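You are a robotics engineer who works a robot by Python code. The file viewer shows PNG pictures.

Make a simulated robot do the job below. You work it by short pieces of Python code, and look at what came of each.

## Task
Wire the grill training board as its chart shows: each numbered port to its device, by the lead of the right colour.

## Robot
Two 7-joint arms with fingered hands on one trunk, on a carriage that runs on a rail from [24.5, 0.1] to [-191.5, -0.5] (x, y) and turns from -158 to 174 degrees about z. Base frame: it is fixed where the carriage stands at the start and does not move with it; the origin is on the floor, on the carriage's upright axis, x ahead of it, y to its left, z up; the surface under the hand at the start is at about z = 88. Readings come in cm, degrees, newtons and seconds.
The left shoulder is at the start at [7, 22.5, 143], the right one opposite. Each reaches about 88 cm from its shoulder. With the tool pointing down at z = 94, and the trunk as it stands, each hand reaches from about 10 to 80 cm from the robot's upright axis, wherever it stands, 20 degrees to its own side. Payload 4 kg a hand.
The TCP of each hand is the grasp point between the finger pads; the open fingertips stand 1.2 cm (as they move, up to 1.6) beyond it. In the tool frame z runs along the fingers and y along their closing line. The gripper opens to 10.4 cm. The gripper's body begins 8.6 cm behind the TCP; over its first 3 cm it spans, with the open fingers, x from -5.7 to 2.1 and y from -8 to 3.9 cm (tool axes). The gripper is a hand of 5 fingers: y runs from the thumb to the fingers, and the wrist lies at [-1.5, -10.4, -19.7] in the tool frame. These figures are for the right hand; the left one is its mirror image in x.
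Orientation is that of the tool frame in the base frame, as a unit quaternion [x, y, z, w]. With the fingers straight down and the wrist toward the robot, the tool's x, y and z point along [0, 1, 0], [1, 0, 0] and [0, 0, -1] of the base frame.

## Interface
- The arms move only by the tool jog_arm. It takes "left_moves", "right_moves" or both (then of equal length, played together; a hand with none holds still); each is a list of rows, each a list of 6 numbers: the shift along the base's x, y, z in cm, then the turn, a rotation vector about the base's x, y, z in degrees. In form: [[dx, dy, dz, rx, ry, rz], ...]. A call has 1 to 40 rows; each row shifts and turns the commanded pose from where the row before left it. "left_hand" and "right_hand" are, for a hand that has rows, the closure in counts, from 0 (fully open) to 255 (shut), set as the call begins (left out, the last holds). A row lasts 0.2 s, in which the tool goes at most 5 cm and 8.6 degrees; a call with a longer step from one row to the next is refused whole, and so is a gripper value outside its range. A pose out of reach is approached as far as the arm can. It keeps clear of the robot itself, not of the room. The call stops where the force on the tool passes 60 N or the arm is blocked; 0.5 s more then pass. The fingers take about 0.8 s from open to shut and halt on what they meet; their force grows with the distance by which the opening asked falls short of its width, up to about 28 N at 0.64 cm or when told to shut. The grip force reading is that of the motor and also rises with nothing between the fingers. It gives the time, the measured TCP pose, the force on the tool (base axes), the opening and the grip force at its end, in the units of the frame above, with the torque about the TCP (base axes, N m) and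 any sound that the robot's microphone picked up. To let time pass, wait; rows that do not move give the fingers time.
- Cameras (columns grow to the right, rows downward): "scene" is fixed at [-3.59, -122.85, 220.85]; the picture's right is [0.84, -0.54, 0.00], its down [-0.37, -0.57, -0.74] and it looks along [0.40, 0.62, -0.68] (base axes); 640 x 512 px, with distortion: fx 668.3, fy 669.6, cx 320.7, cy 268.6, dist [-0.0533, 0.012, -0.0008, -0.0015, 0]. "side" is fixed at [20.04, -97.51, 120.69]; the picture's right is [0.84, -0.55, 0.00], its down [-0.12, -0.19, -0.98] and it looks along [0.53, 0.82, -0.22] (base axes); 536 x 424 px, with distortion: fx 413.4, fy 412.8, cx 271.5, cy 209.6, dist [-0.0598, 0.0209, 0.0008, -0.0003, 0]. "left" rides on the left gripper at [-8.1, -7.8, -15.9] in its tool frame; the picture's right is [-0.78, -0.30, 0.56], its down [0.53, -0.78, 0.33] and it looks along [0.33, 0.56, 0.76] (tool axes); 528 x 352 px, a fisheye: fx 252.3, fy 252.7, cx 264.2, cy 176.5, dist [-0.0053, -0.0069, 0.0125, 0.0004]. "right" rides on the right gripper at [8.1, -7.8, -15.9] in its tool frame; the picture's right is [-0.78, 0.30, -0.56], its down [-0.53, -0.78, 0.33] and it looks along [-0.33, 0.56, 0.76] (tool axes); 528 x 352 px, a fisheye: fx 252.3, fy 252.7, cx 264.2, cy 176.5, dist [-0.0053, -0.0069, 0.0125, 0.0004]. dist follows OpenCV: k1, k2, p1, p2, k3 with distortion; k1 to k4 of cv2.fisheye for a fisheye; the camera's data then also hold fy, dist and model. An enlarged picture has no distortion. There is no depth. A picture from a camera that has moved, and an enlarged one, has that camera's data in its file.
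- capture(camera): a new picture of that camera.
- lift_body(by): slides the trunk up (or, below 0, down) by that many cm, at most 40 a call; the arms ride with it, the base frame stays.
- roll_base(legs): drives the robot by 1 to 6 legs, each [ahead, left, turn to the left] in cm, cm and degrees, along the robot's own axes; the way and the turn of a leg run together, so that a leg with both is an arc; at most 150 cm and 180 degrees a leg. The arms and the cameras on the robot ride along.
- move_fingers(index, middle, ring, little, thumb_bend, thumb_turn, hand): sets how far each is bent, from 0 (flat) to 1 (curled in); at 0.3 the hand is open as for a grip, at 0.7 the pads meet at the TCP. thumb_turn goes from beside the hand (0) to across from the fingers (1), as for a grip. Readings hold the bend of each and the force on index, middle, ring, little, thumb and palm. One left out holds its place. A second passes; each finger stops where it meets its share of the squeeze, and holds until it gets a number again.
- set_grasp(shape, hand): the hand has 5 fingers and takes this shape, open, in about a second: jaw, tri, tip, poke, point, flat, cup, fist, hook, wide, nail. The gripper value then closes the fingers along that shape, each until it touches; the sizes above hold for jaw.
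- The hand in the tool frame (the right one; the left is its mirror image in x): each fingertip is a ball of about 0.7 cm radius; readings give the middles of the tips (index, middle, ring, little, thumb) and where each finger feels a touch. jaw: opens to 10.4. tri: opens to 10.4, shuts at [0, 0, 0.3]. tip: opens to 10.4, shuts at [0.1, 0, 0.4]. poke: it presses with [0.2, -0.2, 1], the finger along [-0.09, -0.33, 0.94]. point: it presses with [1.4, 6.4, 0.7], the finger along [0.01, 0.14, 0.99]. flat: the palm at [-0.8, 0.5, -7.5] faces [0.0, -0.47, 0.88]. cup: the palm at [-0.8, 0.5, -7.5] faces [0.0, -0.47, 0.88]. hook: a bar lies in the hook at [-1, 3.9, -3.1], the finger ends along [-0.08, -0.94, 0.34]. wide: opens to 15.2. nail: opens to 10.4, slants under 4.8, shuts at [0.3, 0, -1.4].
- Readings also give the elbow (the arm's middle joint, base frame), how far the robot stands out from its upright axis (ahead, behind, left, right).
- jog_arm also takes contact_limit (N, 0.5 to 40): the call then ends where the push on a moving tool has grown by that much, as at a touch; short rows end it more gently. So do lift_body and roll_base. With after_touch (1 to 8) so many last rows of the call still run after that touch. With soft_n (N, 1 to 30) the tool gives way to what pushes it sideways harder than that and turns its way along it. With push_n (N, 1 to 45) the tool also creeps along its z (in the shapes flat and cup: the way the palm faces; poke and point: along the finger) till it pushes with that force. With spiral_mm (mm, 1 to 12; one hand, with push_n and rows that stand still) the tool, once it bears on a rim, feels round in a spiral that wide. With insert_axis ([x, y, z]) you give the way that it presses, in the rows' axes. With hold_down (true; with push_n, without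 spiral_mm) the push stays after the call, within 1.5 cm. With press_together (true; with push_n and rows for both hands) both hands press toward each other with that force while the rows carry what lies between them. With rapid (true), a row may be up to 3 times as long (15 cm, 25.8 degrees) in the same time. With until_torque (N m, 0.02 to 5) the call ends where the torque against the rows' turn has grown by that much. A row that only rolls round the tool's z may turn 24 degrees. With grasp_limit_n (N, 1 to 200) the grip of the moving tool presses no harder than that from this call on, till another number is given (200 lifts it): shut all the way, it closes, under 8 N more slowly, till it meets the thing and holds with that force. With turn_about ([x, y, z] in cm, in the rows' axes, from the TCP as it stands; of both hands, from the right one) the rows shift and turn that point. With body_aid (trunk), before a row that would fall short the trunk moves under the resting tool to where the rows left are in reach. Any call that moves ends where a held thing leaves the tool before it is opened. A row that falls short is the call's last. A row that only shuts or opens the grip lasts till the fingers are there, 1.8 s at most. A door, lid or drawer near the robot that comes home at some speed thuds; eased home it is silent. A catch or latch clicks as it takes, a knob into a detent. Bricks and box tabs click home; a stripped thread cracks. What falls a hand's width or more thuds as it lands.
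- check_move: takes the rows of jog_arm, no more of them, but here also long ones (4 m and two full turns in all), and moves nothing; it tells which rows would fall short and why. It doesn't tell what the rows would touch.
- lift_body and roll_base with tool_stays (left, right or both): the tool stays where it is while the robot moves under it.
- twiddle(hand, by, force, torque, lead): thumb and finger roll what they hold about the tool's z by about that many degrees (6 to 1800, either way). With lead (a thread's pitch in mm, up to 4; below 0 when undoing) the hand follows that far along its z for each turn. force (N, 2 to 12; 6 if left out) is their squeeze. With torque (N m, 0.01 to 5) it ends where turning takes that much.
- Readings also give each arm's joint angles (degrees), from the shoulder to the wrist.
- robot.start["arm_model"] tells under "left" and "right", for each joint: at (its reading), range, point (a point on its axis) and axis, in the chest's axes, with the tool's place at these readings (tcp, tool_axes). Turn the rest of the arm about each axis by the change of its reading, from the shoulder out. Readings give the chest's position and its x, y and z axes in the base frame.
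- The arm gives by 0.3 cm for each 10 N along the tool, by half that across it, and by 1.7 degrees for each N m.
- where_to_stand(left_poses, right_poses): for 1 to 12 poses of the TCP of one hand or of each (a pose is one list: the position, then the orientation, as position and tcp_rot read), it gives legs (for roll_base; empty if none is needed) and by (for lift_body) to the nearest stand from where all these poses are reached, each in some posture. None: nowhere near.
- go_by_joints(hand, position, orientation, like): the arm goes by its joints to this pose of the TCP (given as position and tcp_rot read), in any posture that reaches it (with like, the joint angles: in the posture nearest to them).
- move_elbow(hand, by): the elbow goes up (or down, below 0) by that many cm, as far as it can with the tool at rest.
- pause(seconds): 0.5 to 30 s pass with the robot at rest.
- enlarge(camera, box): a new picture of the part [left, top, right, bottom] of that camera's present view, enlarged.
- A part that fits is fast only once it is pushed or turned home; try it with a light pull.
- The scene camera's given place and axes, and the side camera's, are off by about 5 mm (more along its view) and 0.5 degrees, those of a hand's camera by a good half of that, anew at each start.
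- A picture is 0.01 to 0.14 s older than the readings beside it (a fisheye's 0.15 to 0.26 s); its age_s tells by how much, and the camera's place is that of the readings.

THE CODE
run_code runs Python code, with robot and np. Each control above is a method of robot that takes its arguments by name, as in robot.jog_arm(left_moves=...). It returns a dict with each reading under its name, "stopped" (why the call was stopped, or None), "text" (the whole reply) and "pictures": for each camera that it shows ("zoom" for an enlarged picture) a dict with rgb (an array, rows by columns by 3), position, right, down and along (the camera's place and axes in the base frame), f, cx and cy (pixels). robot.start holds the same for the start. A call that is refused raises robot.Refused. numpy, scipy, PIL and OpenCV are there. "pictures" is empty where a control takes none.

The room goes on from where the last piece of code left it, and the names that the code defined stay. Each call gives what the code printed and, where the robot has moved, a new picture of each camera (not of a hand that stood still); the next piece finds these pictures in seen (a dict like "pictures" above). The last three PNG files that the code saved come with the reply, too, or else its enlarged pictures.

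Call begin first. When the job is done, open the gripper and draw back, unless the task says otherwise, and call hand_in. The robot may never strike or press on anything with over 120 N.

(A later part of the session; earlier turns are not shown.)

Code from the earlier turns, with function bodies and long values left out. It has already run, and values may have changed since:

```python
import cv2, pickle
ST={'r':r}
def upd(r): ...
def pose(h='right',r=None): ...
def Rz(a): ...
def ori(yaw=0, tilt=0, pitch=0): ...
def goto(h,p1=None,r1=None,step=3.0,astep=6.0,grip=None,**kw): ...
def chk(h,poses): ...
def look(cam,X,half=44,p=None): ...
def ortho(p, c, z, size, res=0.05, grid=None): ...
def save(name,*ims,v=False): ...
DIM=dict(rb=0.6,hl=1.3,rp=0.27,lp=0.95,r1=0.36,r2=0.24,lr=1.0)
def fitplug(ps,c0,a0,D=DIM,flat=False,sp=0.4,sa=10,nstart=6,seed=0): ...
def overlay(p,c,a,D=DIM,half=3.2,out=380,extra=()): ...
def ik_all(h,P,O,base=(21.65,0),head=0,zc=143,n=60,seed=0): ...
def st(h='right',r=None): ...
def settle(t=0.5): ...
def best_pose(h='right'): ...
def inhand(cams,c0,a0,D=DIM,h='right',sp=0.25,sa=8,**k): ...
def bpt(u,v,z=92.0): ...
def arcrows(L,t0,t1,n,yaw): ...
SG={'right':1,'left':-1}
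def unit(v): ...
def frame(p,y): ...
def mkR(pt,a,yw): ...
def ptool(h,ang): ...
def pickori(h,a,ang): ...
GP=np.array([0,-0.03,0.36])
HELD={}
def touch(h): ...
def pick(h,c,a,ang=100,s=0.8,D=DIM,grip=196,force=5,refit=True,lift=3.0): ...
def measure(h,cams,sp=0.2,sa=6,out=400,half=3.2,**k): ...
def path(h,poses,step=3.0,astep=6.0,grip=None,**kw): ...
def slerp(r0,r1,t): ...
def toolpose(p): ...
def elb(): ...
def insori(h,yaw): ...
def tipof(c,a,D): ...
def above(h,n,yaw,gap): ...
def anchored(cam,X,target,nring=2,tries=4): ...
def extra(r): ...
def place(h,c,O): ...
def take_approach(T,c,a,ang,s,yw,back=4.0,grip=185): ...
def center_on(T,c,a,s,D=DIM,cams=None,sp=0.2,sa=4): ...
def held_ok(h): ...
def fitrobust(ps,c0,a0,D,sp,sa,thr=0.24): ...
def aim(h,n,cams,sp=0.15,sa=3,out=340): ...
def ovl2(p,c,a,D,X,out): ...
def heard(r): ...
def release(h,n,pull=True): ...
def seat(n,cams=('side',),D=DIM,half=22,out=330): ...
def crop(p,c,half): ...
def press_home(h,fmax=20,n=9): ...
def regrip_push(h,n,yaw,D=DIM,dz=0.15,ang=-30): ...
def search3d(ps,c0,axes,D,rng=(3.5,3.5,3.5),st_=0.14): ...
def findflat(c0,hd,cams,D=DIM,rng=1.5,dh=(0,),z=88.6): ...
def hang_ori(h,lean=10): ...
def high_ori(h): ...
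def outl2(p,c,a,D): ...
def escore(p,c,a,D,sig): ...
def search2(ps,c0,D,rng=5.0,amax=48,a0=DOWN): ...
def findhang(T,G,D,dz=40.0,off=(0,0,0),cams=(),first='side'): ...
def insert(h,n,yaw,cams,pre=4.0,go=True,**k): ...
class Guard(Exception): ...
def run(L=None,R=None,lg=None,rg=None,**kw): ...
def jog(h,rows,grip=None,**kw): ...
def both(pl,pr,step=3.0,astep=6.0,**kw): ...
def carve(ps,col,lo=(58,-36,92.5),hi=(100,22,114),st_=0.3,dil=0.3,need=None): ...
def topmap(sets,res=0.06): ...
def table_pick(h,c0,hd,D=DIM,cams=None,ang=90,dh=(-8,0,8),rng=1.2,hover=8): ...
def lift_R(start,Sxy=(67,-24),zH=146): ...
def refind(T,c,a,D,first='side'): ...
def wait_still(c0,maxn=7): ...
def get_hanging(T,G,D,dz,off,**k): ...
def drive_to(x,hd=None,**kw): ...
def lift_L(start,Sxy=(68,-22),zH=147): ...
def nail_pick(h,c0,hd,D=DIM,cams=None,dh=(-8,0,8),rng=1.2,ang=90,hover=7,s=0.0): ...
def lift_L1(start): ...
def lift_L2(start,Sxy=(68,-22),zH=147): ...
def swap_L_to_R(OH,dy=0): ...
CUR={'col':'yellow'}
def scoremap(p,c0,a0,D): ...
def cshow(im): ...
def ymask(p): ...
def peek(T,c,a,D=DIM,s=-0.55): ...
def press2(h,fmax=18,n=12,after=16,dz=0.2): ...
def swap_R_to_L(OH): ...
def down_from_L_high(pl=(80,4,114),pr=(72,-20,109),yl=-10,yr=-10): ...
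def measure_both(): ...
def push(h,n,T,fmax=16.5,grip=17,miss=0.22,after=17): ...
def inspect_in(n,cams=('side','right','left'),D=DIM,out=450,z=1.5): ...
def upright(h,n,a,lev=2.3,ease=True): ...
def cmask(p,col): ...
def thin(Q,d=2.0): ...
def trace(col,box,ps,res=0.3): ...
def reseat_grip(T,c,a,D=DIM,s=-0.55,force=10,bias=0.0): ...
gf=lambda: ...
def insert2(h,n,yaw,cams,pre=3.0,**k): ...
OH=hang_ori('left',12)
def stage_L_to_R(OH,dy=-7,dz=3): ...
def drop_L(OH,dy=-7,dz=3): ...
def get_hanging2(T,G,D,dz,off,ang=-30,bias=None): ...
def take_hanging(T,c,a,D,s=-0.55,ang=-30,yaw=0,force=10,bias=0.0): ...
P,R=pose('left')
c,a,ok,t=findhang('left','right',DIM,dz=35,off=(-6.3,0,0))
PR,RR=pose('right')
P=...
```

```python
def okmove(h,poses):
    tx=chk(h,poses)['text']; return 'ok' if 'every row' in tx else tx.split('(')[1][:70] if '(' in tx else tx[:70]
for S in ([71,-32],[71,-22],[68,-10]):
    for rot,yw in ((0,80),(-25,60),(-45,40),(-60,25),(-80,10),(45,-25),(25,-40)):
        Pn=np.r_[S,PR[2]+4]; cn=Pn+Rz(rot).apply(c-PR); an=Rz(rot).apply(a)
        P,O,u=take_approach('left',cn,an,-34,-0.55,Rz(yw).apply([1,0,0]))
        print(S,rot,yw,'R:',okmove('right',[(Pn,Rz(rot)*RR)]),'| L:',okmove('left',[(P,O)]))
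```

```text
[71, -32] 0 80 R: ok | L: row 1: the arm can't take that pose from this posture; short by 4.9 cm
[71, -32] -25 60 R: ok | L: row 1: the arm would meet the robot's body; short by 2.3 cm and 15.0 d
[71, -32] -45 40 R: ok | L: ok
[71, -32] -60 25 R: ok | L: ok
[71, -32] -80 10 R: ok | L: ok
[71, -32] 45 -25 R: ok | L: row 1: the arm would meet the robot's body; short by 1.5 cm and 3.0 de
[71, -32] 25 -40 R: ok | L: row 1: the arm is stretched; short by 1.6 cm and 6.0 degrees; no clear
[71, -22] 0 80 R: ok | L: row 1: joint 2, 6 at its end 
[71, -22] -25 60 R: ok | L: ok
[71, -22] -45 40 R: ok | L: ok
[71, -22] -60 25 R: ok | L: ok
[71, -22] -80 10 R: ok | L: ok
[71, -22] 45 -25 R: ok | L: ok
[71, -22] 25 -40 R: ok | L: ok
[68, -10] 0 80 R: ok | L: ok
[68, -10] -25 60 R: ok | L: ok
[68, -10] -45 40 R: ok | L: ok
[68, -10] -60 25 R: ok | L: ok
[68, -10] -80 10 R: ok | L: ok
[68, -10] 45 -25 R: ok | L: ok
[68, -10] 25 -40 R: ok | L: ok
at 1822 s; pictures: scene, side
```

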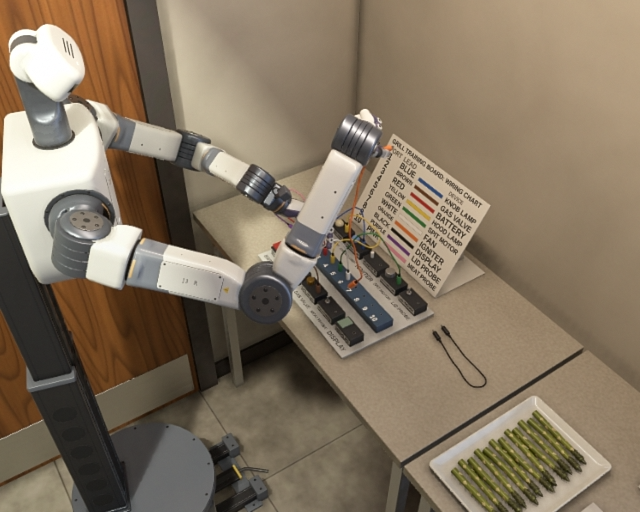

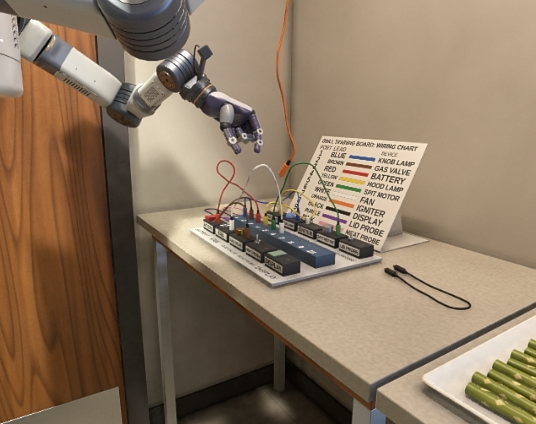

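```python
def peek(T,c,a,D=DIM,s=-0.55):
    z=look(T,c,44); c2,a2,sc=fitplug([z],c,a,D,sp=0.25,sa=3); v=unit(c2-z['position']); c2=c2+v*(c[2]-c2[2])/v[2]
    p,R=toolpose(z); f=np.array(ST['r'][T+'_fingertips']); e=c2+s*a2-(p+R.apply(GP)); et=R.inv().apply(e); at=R.inv().apply(a2); uo=np.array([-at[2],0,at[0]])*(-SG[T])
    print('err tool',et,'outward %.2f'%(et@uo),'score %.2f'%sc); im=overlay(z,c2,a2,D,out=330,extra=[p+R.apply(GP),p+R.apply(f[0]),p+R.apply(f[4])])
    if sc<0.3 and ST['r'][T+'_grip_width']>1.5: save('c.png',im); raise Guard('poor fit')
    return c2,a2,e,im
def take_hanging(T,c,a,D,s=-0.55,ang=-30,yaw=0,force=10,bias=0.0):
    P,O,u=take_approach(T,c,a,ang,s,Rz(yaw).apply([1,0,0]))
    r=goto(T,P-3.5*u,O,step=2,grip=185); p,R=best_pose(T); d=P-p
    r=jog(T,[list(d/5)+[0,0,0]]*5); r=settle(1.5)
    c2,a2,e,im=peek(T,c,a,D,s); t=[im]
    if np.linalg.norm(e)>1.0: print('far off'); return False,t
    r=jog(T,[list((e+bias*u)*0.8)+[0,0,0]]); c=c2
    for k in range(3):
        im=reseat_grip(T,c,a,D,s,force,bias); r=settle(); c3,a3,e3,im3=peek(T,c,a,D,s); t=[im,im3]
        f=ST['r'][T+'_finger forces']
        if not held_ok(T): return False,t
        if min(f[0],f[4])>0.7*force and abs(e3@u)<0.22: return True,t
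    return False,t
rot,yw=-80,18; Pn=np.array([67,-35,149.5])
r=goto('right',Pn,Rz(rot)*RR,step=1,astep=3); st('right'); elb()
off=Rz(rot).apply(c-PR); wait_still(Pn+off)
c,a,ok,t=findhang('left','right',DIM,dz=35.2,off=(off[0],off[1],0)); save('a.png',*t)
P,O,u=take_approach('left',c,a,-31,-0.55,Rz(yw).apply([1,0,0])); print(okmove('left',[(P-3.5*u,O),(P,O)]),O.apply([0,0,1]))
```

```text
right p [66.87, -34.85, 149.36] F [-0.7, -0.5, -1.8] w 1.17 gf 10.3 ff [8.8, 0.0, 0.0, 0.0, 8.8, 0.1] tips [0.12 1.09 0.33] [ 0.03 -1.13  0.23] q [  81.   16.  -40.   96.   11. -113.  -18.]
elbows L [50.47, 22.36, 123.41] R [40.83, -39.7, 138.91] out [66.8, 218.9, 38.8, 69.7] qL [ 53.  19. -68. 103.  20. -76.  98.]
still [0]
search [ 65.588 -29.378 114.171] [ 0.47   0.272 -0.839] 0.58 rel [ -1.292   5.522 -35.199]
hang [ 65.569 -29.376 114.155] [ 0.475  0.287 -0.832] [0.51, 0.65]
ok [ 0.564 -0.238 -0.791]
at 1830 s; pictures: scene, right, side, a.png
```

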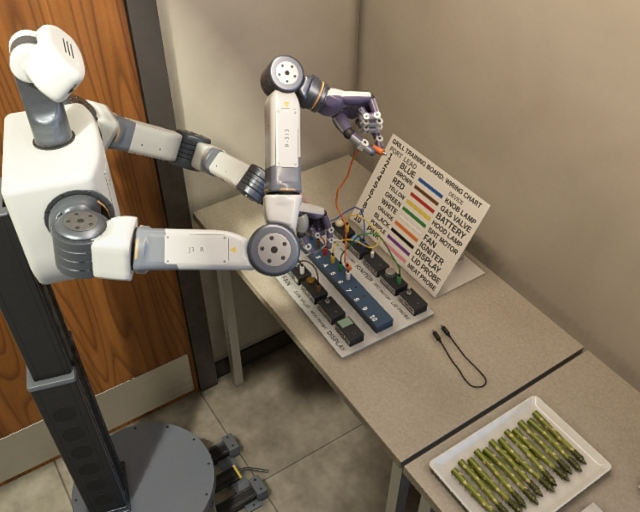

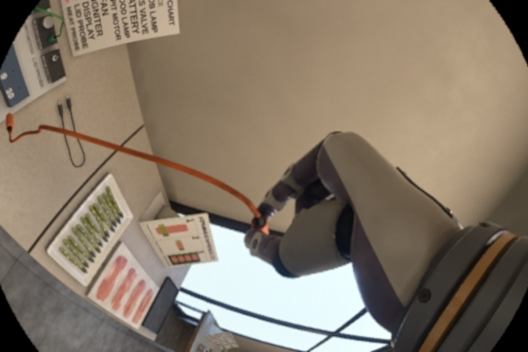

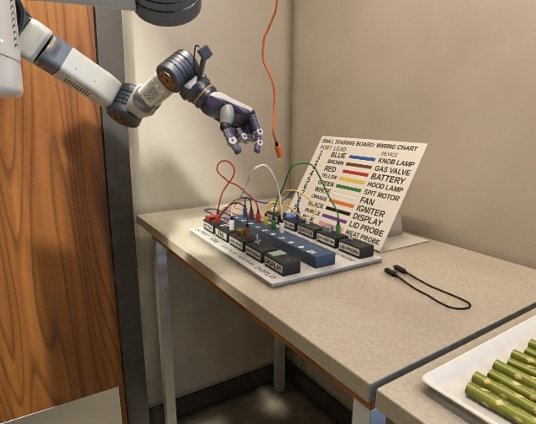

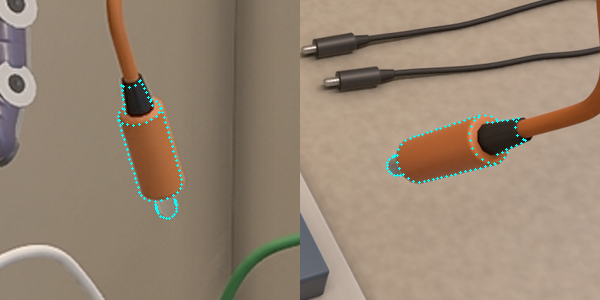

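```python
ok,t=take_hanging('left',c,a,DIM,ang=-31,yaw=yw,bias=0.08); print(ok); elb()
if ok: c1,a1,t2=measure('left',['left','side'],out=330,sp=0.15,sa=4); t=t+t2
save('a.png',*t)
```

```text
err tool [-0.043  0.341  0.095] outward 0.09 score 0.47
err tool [-0.088 -0.164 -0.207] outward -0.04 score 0.51
err tool [ 0.075 -0.007 -0.029] outward -0.08 score 0.51
other hand gf 10.3
left p [65.28, -29.4, 114.93] F [-0.11, 0.04, -0.23] w 0.82 gf 9.9 ff [9.3, 0.0, 0.0, 0.0, 9.2, 0.0] tips [-0.12  1.05  0.4 ] [ 0.03 -1.18  0.24] q [ 57.  -7. -84.  77. -16. -93. 108.]
[[-0.01, 0.69, 0.42], None, None, None, [-0.11, -0.6, 0.43]]
err tool [ 0.063 -0.032 -0.021] outward -0.06 score 0.35
True
elbows L [48.09, 6.68, 124.63] R [40.34, -39.87, 138.92] out [66.8, 218.9, 28.7, 69.7] qL [ 57.  -7. -84.  77. -16. -93. 108.]
plug [ 65.621 -29.258 114.157] [ 0.439  0.307 -0.845] score 0.39 [0.3, 0.45] in tool [ 0.327 -0.102  0.776] [ 0.537 -0.031  0.843] angle 32.5
at 1844 s; pictures: scene, left, side, a.png
```

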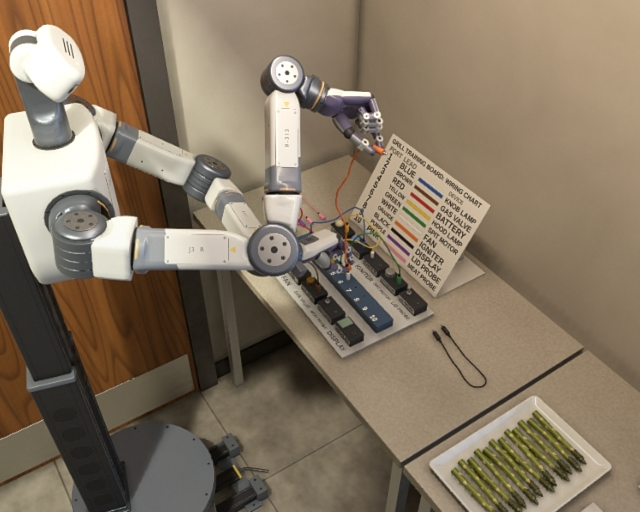

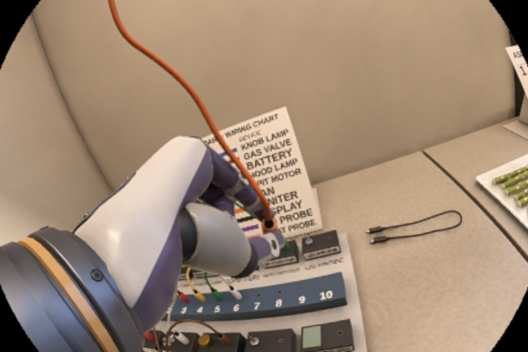

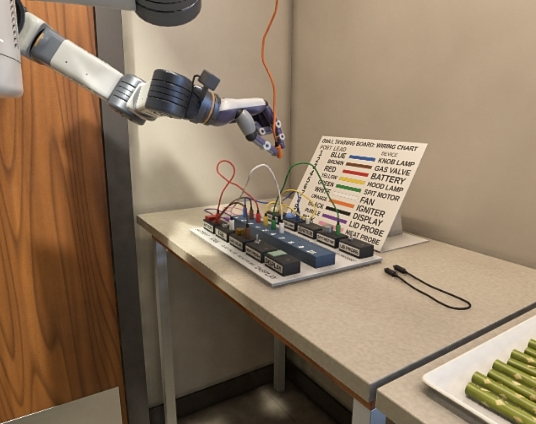

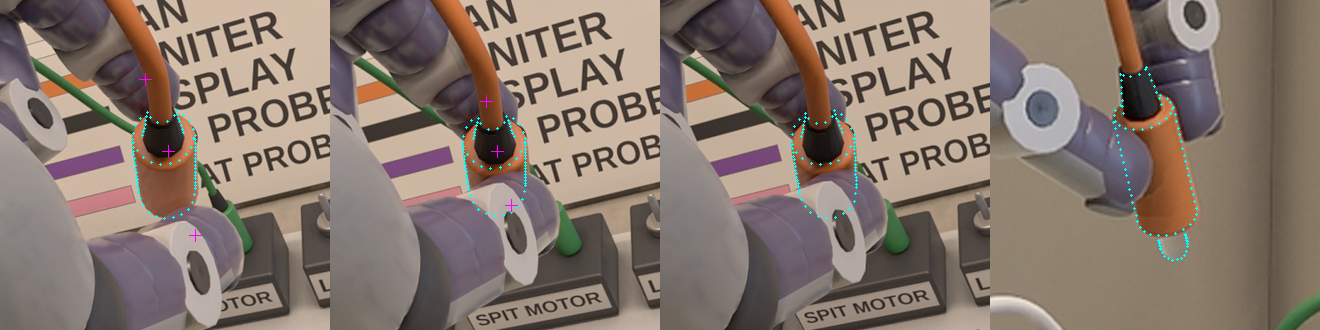

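```python
r=jog('right',[[0,0,-1,0,0,0]]*3)
OL=insori('left',-10); OR=insori('right',-10); O0=pose('left')[1]
r=both(([64,-20,119],slerp(O0,OL,0.5)),([69,-34,142],RR),step=2.0,astep=5); gf(); elb()
r=both(([63,-12,120],OL),([66,-33,131],slerp(RR,OR,0.45)),step=2.0,astep=5); gf(); elb()
r=both(([64,-8,120],OL),([60,-29,116],OR),step=2.0,astep=5); gf(); elb()
r=upd(robot.move_elbow(hand='right',by=-10)); r=upd(robot.move_elbow(hand='left',by=-6)); elb()
drive_to(23.9); r=settle(0.8); measure_both()
```

```text
gf L 10.1 R 9.6
elbows L [52.05, 20.35, 125.78] R [33.19, -46.28, 131.1] out [67.7, 218.9, 36.9, 69.7] qL [ 59.  17. -75. 108.   6. -86. 100.]
gf L 9.6 R 10.6
elbows L [45.78, 28.3, 119.74] R [28.54, -45.04, 123.0] out [66.3, 218.9, 44.3, 69.7] qL [ 39.  27. -44. 118.  29. -78.  72.]
gf L 10.0 R 9.7
elbows L [38.83, 21.77, 113.16] R [19.95, -38.09, 113.22] out [60.7, 218.9, 34.9, 69.7] qL [ 24.  11. -18. 120.  25. -88.  47.]
elbows L [37.43, 18.97, 112.15] R [22.09, -32.45, 111.66] out [60.6, 218.9, 31.2, 69.7] qL [ 23.   6. -14. 120.  22. -91.  41.]
base [23.19, 0.21, -14.7] None L [77.55, -7.82, 120.07] R [73.55, -29.26, 116.06] [51.58, 19.25, 112.22]
plug [ 77.617  -8.01  118.943] [-0.023 -0.035 -0.999] score 0.46 [0.39, 0.51, 0.53] in tool [ 0.28  -0.239  0.9  ] [ 0.508 -0.04   0.86 ] angle 30.6
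plug [ 73.751 -29.01  115.076] [ 0.001 -0.028 -1.   ] score 0.48 [0.38, 0.62, 0.48] in tool [-0.28  -0.178  0.773] [-0.616 -0.03   0.787] angle -38.1
left p [77.92, -7.78, 119.87] F [-0.24, 0.01, -0.1] w 0.82 gf 10.2 ff [9.2, 0.1, 0.0, 0.0, 9.2, 0.0] tips [-0.12  1.05  0.4 ] [ 0.03 -1.18  0.24] q [ 23.   6. -14. 120.  22. -91.  41.]
right p [74.01, -29.3, 115.88] F [0.02, -0.09, 0.07] w 1.16 gf 10.0 ff [8.7, 0.1, 0.1, 0.1, 8.8, 0.1] tips [0.08 1.11 0.33] [ 0.05 -1.09  0.16] q [ 20.   9.   5. 109.  42. -88.  16.]
at 1864 s; pictures: scene, right, left, side, a.png
```

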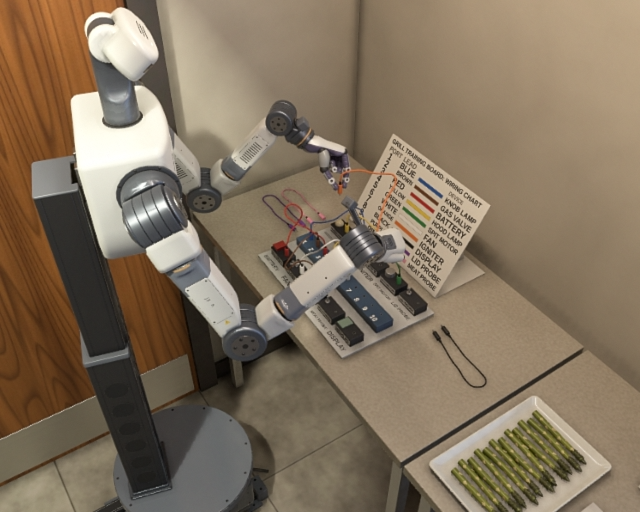

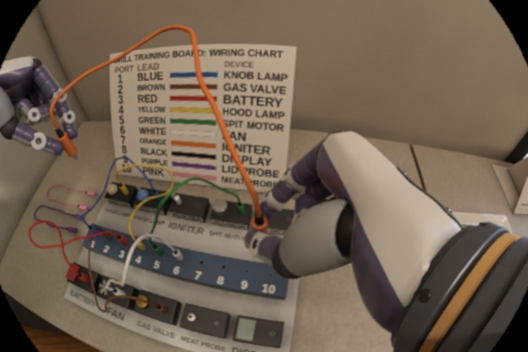

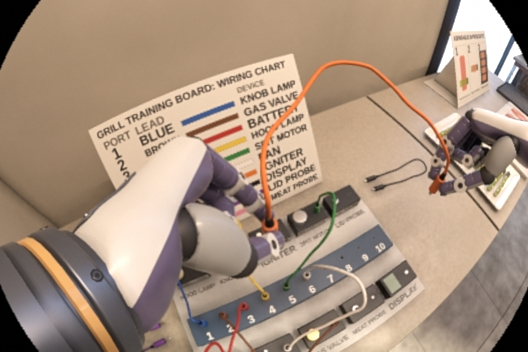

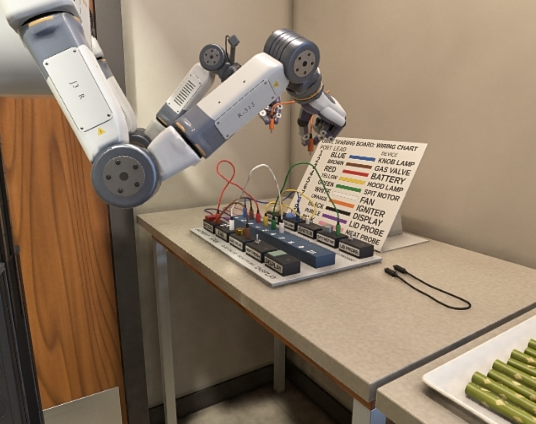

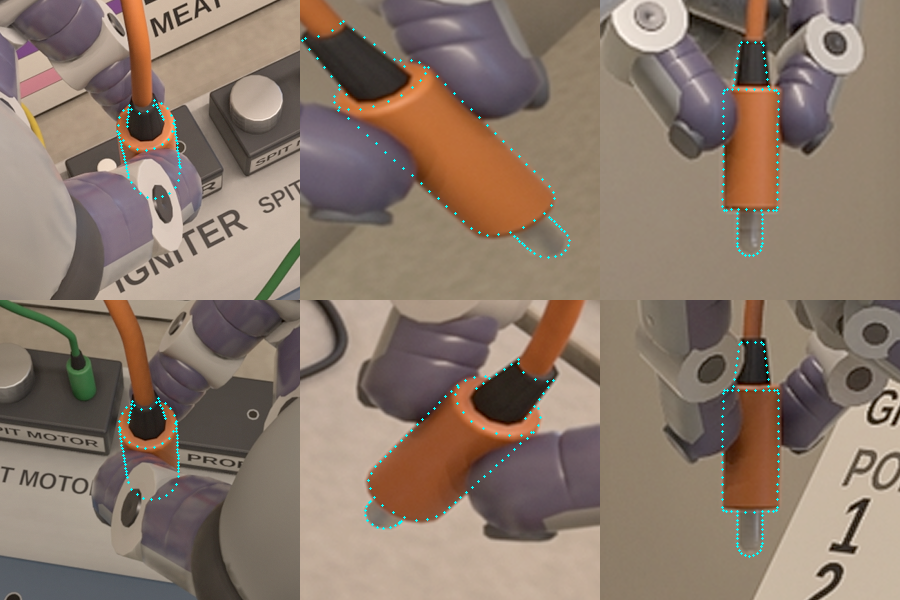

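```python
r=both(([81,-5,116],insori('left',-10)),([74,-25,102],insori('right',-10)),step=1.5,contact_limit=3); gf()
P,O=above('right',7,-10,3.0); r=goto('right',P,O,step=1.2,contact_limit=3); r=settle(); st('right'); st('left')
c2,a2,t3=measure('right',['right','left','side'],out=330,sp=0.15,sa=5,nstart=8)
save('a.png',*t3); save('b.png',look('side',[82,-16,105],60)['rgb'],look('scene',[82,-16,105],60)['rgb'])
```

```text
gf L 10.1 R 10.0
right p [76.91, -18.04, 98.28] F [0.34, -0.07, -0.5] w 1.17 gf 10.0 ff [8.8, 0.1, 0.0, 0.0, 8.7, 0.0] tips [0.08 1.11 0.33] [ 0.   -1.13  0.16] q [ 13.  12. -21.  89.  40. -49.  21.]
left p [80.94, -5.02, 116.1] F [-0.27, 0.09, -0.01] w 0.82 gf 10.0 ff [9.1, 0.0, 0.0, 0.0, 9.3, 0.1] tips [-0.12  1.05  0.4 ] [ 0.03 -1.18  0.24] q [ 22.  16. -16. 114.  27. -81.  42.]
plug [ 76.839 -17.866  97.498] [-0.002  0.041 -0.999] score 0.42 [0.36, 0.41, 0.5] in tool [-0.299 -0.142  0.818] [-0.585 -0.04   0.81 ] angle -35.9
at 1875 s; pictures: scene, right, left, side, a.png, b.png
```

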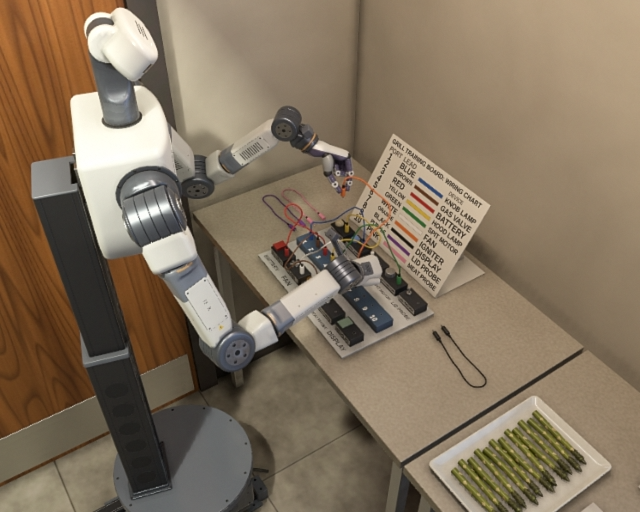

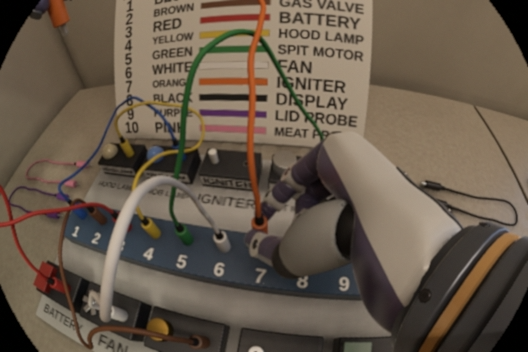

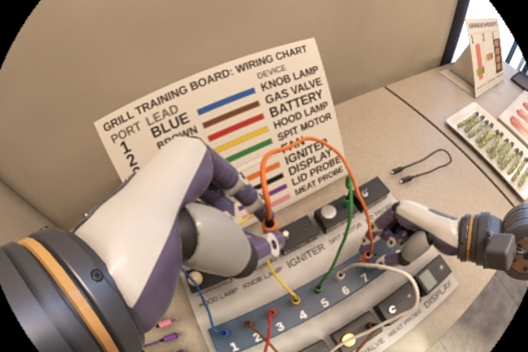

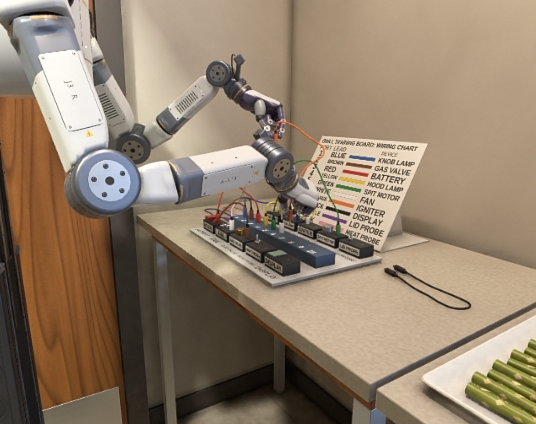

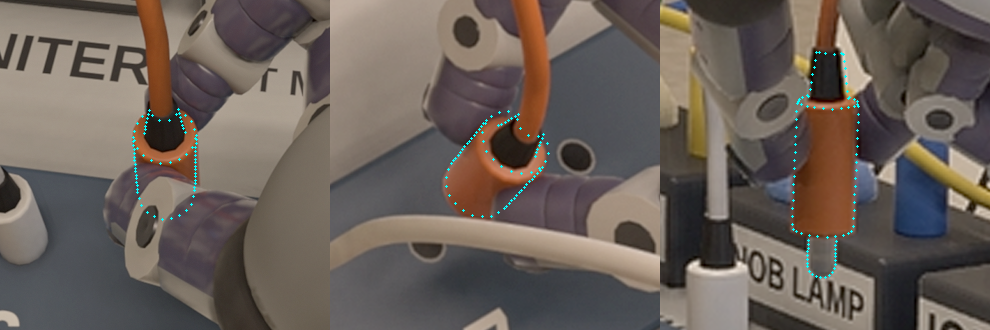

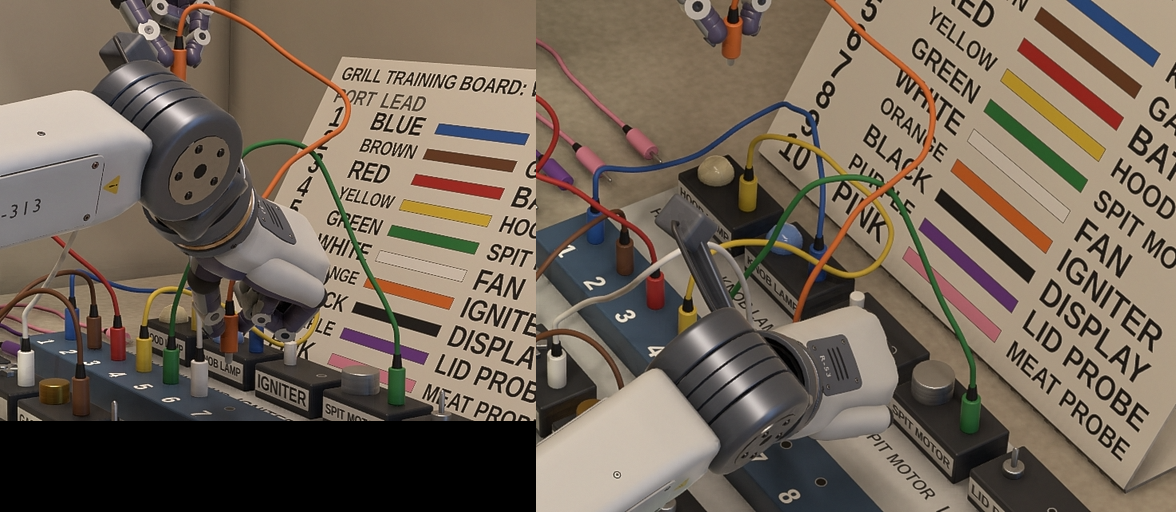

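```python
ok=insert2('right',7,-10,['right','left','side']); print(ok); gf()
```

```text
tip-socket [-0.083 -0.103  1.109] axis [ 0.004 -0.04  -0.999] scores [0.37, 0.46, 0.54] anch [1, 1, 1]
-0.07:-0.6 0.19:0.8 0.36:2.9 0.44:4.2 0.58:5.7 0.63:6.4(1.4,-0.3) 0.66:9.5 0.70:11.0 1.08:9.9*snap 1.12:11.4 1.12:15.0(-1.3,-1.1) 1.20:17.5(-1.0,-0.6)
pull [1.25, 0.74, 0.86] []
right p [75.95, -23.07, 98.45] F [0.3, 0.6, 0.3] w 2.12 gf 0.1 ff [0.1, 0.0, 0.0, 0.0, 0.0, 0.1] tips [0.09 1.72 0.32] [-0.04 -1.8   0.31] q [ 13.  19. -21.  91.  44. -49.  19.]
seat 7 off [-0.046  0.021 -0.082] axis [-0.014 -0.085 -0.996] 0.59
True
gf L 10.0 R 0.1
at 1896 s; pictures: scene, right, side, a.png
```

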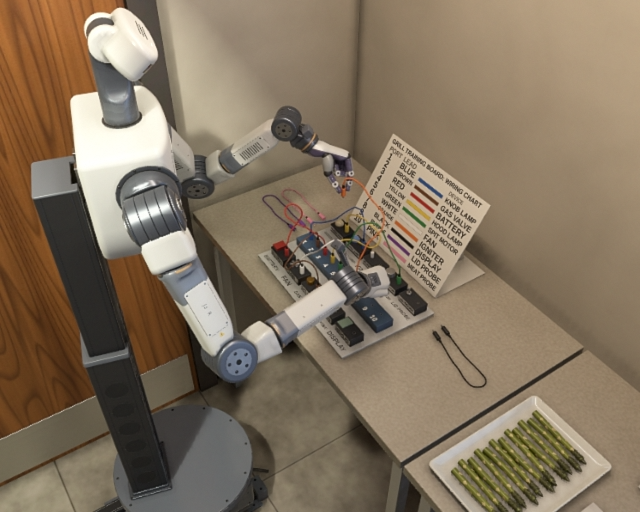

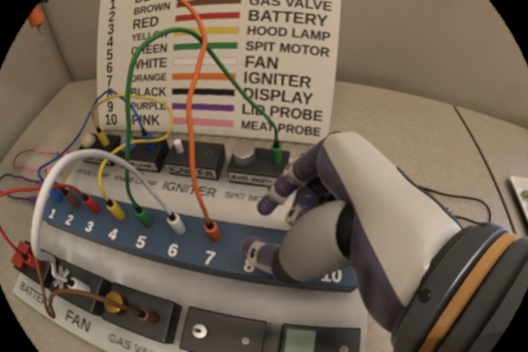

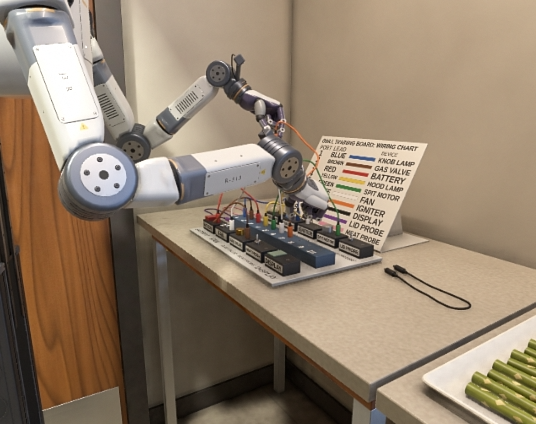

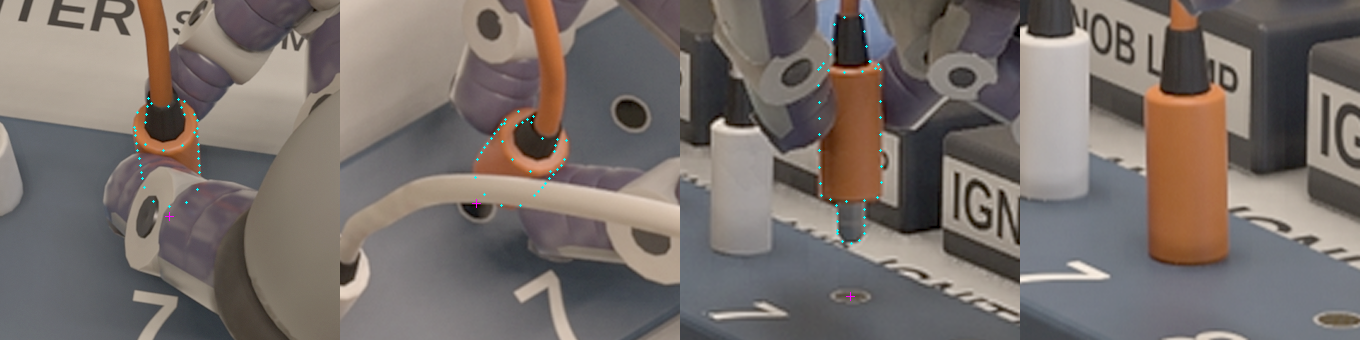

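```python
P,R=pose('right')
r=path('right',[(P+[-1,-8,2],R),([75,-40,110],ori(8,28))],step=1.5,grip=180,contact_limit=3); r=upd(robot.move_elbow(hand='right',by=-8))
P,O=above('left','igniter',-5,14)
r=goto('left',P+[-1,2,0],O,step=1.5,contact_limit=2.5); r=settle(); st('left')
P,O=above('left','igniter',-5,6)
r=goto('left',P,O,step=1.0,contact_limit=2.5); r=settle(); st('left'); elb()
c1,a1,t1=measure('left',['left','right','side'],out=330,sp=0.15,sa=5)
save('a.png',*t1); save('b.png',look('side',[84,-16,103],55)['rgb'],look('right',[84,-16,103],100)['rgb'])
```

```text
left p [87.22, -12.19, 109.27] F [-0.16, 0.06, -0.27] w 0.71 gf 9.9 ff [9.3, 0.0, 0.0, 0.1, 9.2, 0.1] tips [-0.13  1.13  0.4 ] [-0.13 -0.98  0.31] q [ 30.  13. -29.  92.  19. -64.  52.]
left p [88.32, -14.01, 101.22] F [-0.44, -0.29, -0.24] w 0.71 gf 10.6 ff [9.3, 0.0, 0.0, 0.0, 9.3, 0.0] tips [-0.13  1.13  0.4 ] [-0.13 -0.98  0.31] q [ 30.  10. -34.  78.  17. -50.  53.]
elbows L [55.3, 20.31, 114.29] R [38.71, -39.17, 115.95] out [69.7, 232.3, 35.1, 73.6] qL [ 30.  10. -34.  78.  17. -50.  53.]
plug [ 88.305 -14.26  100.336] [ 0.005  0.039 -0.999] score 0.34 [0.29, 0.31, 0.41] in tool [ 0.299 -0.046  0.882] [ 0.546 -0.038  0.837] angle 33.1
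at 1917 s; pictures: scene, right, left, side, a.png, b.png
```

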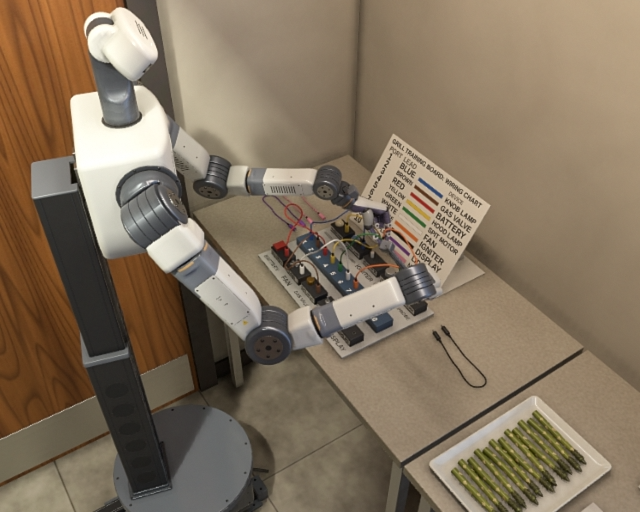

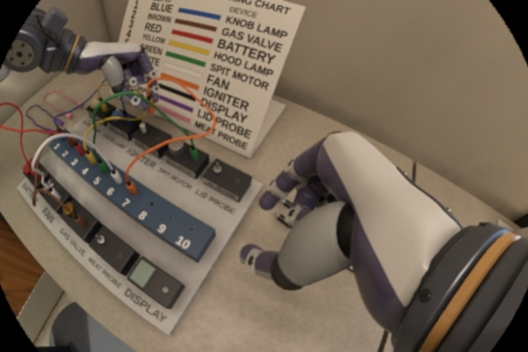

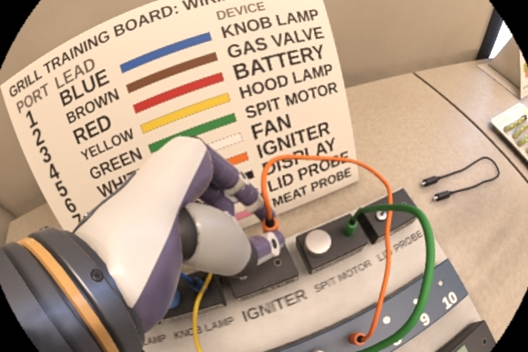

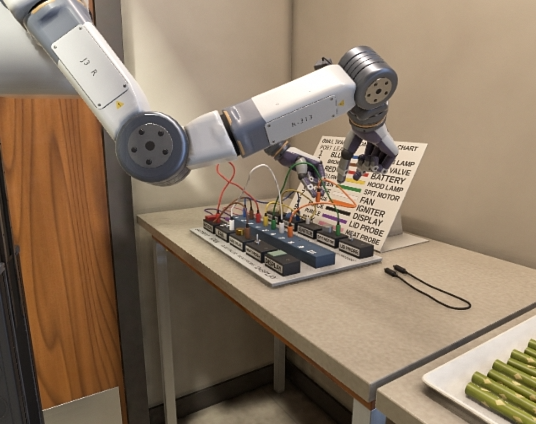

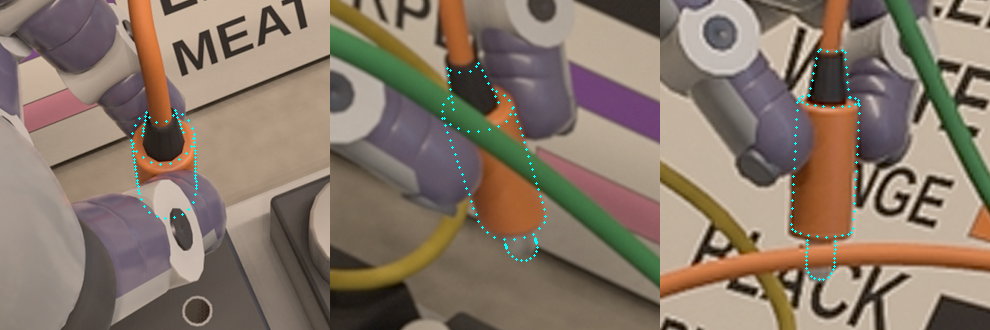

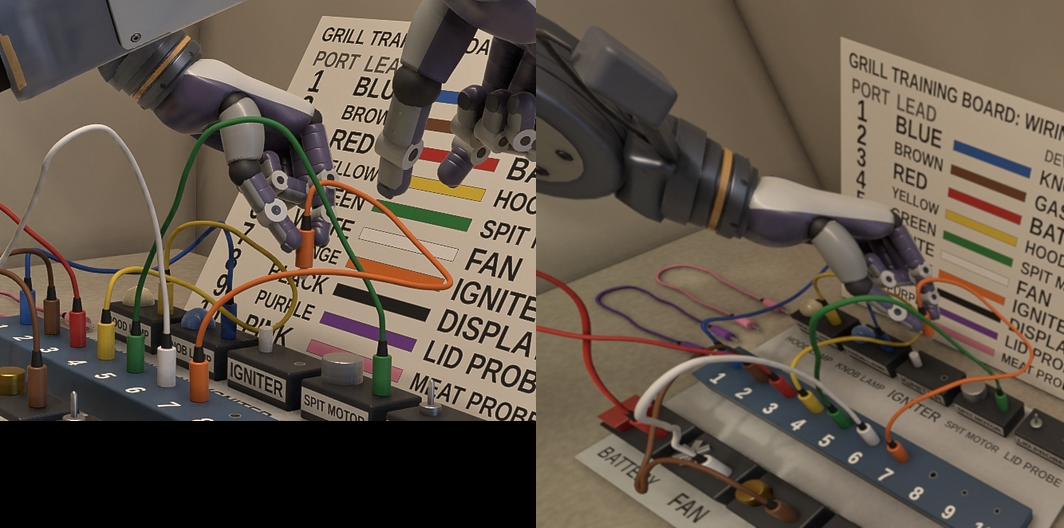

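```python
ok=insert2('left','igniter',-5,['left','right','side']); print(ok); elb()
```

```text
tip-socket [-0.11   0.085  0.873] axis [-0.042 -0.036 -0.998] scores [0.38, 0.41, 0.57] anch [1, 1, 1]
tip-socket [0.037 0.019 0.99 ] axis [-0.007  0.007 -1.   ] scores [0.38, 0.4, 0.63] anch [2, 1, 1]
0.00:-0.2 0.23:1.5 0.39:3.5 0.41:4.7 0.45:5.8 0.62:7.7(-1.3,-0.1) 0.66:9.1 0.81:10.6 1.19:10.1*snap 1.22:11.3(-1.5,0.9) 1.26:12.2 1.29:14.9(-1.1,0.8) 1.27:16.9(-1.0,0.9) 1.46:18.3(-0.1,1.9)
pull [2.27, -0.56, -0.51] []
left p [87.96, -9.52, 98.83] F [0.9, 0.2, -0.4] w 2.18 gf 0.1 ff [0.0, 0.1, 0.0, 0.1, 0.0, 0.0] tips [-0.1   1.67  0.39] [-0.13 -1.73  0.29] q [ 26.  17. -34.  81.  19. -44.  52.]
seat igniter off [ 0.007  0.002 -0.039] axis [-0.027 -0.043 -0.999] 0.61
True
elbows L [53.48, 24.39, 113.85] R [38.71, -39.17, 115.95] out [68.5, 232.3, 38.8, 73.6] qL [ 26.  17. -34.  81.  19. -44.  52.]
at 1940 s; pictures: scene, left, side, a.png
```

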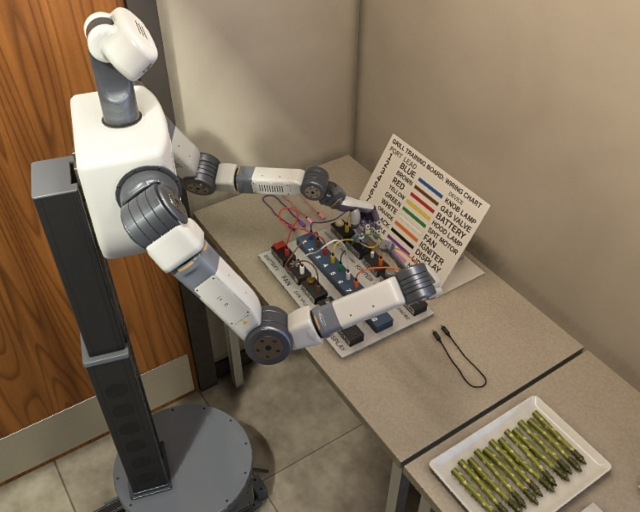

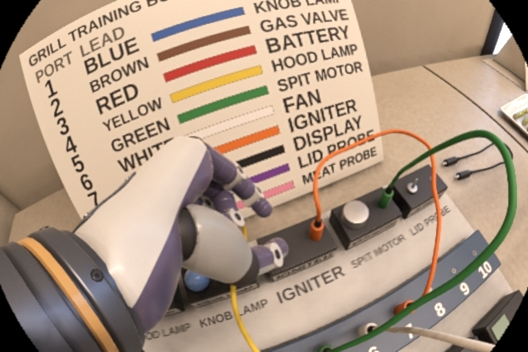

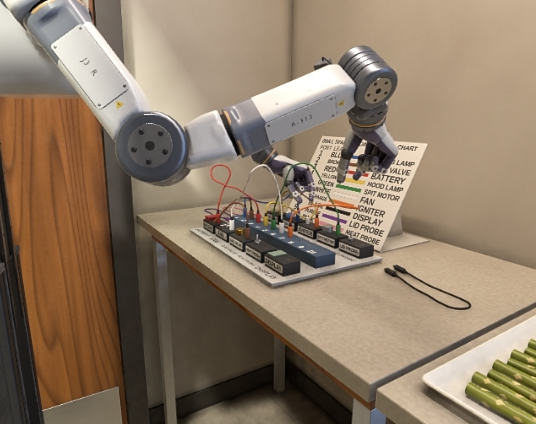

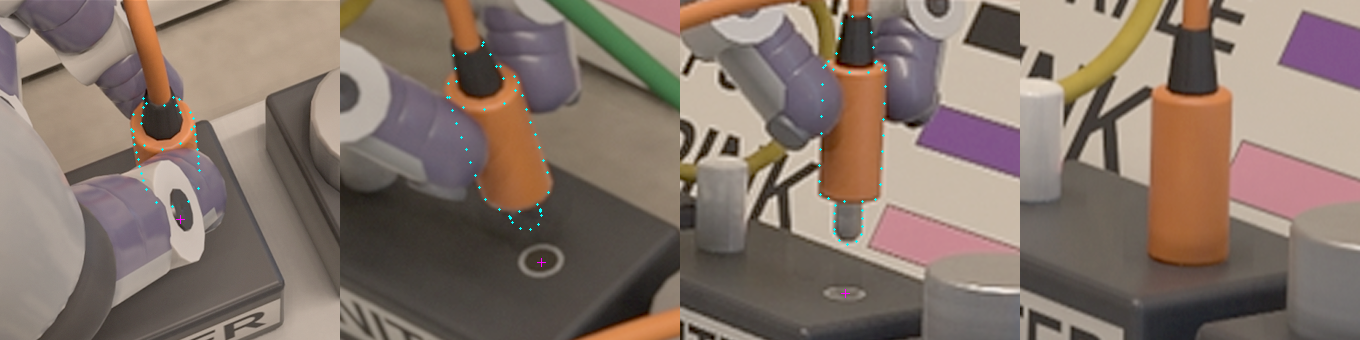

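```python
P,R=pose('left')
r=goto('left',P+[0,2,9],R,step=1.5,contact_limit=3); r=goto('left',[80,4,119],ori(0,-30),step=2.5,grip=180); elb()
r=goto('right',[78,-46,107],ori(0,0),step=2.5); r=settle()
CUR['col']='black'
def seats(keys,D=DIM):
    ims=[]
    for k_ in keys:
        im=seat(k_,('side',),D,out=200)[0].copy(); cv2.putText(im,str(k_),(3,14),0,0.5,(255,255,0),1); ims.append(im)
    return np.hstack(ims)
save('b.png',seats([1,2,3,4,5,6,7]),seats(['knob','gas','battery','hood','spit','fan','igniter']),v=True)
im=ortho(look('right',[87,-42,88.5],80),[86,-44],88.5,(18,22),res=0.04,grid=2); save('a.png',im)
```

```text
elbows L [50.05, 26.63, 112.37] R [38.7, -39.25, 115.85] out [66.2, 232.3, 38.4, 73.6] qL [ 18.  17.  -2. 124.  27. -93.  43.]
seat 1 off [ 0.012 -0.003  0.005] axis [-0.02  -0.022 -1.   ] 0.48
seat 2 off [0.005 0.028 0.072] axis [-0.006 -0.035 -0.999] 0.63
seat 3 off [-0.022  0.005 -0.063] axis [-0.02  -0.058 -0.998] 0.64
seat 4 off [ 0.02  -0.001 -0.033] axis [-0.03  -0.039 -0.999] 0.61
seat 5 off [-0.004 -0.045 -0.064] axis [-0.049 -0.058 -0.997] 0.57
seat 6 off [ 0.002 -0.017 -0.02 ] axis [-0.011 -0.009 -1.   ] 0.51
seat 7 off [-0.009 -0.001 -0.058] axis [-0.034 -0.067 -0.997] 0.6
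seat knob off [0.014 0.009 0.002] axis [-0.021 -0.028 -0.999] 0.48
seat gas off [-0.015  0.026  0.045] axis [-0.002 -0.034 -0.999] 0.5
seat battery off [ 0.017 -0.008 -0.021] axis [-0.019 -0.019 -1.   ] 0.47
seat hood off [ 0.012 -0.023 -0.015] axis [-0.024 -0.026 -0.999] 0.44
seat spit off [-0.007  0.031  0.039] axis [-0.014 -0.035 -0.999] 0.63
seat fan off [ 0.019  0.008 -0.027] axis [-0.017 -0.041 -0.999] 0.67
seat igniter off [ 0.01   0.005 -0.04 ] axis [-0.027 -0.043 -0.999] 0.61
at 1952 s; pictures: scene, right, left, side, b.png, a.png
```

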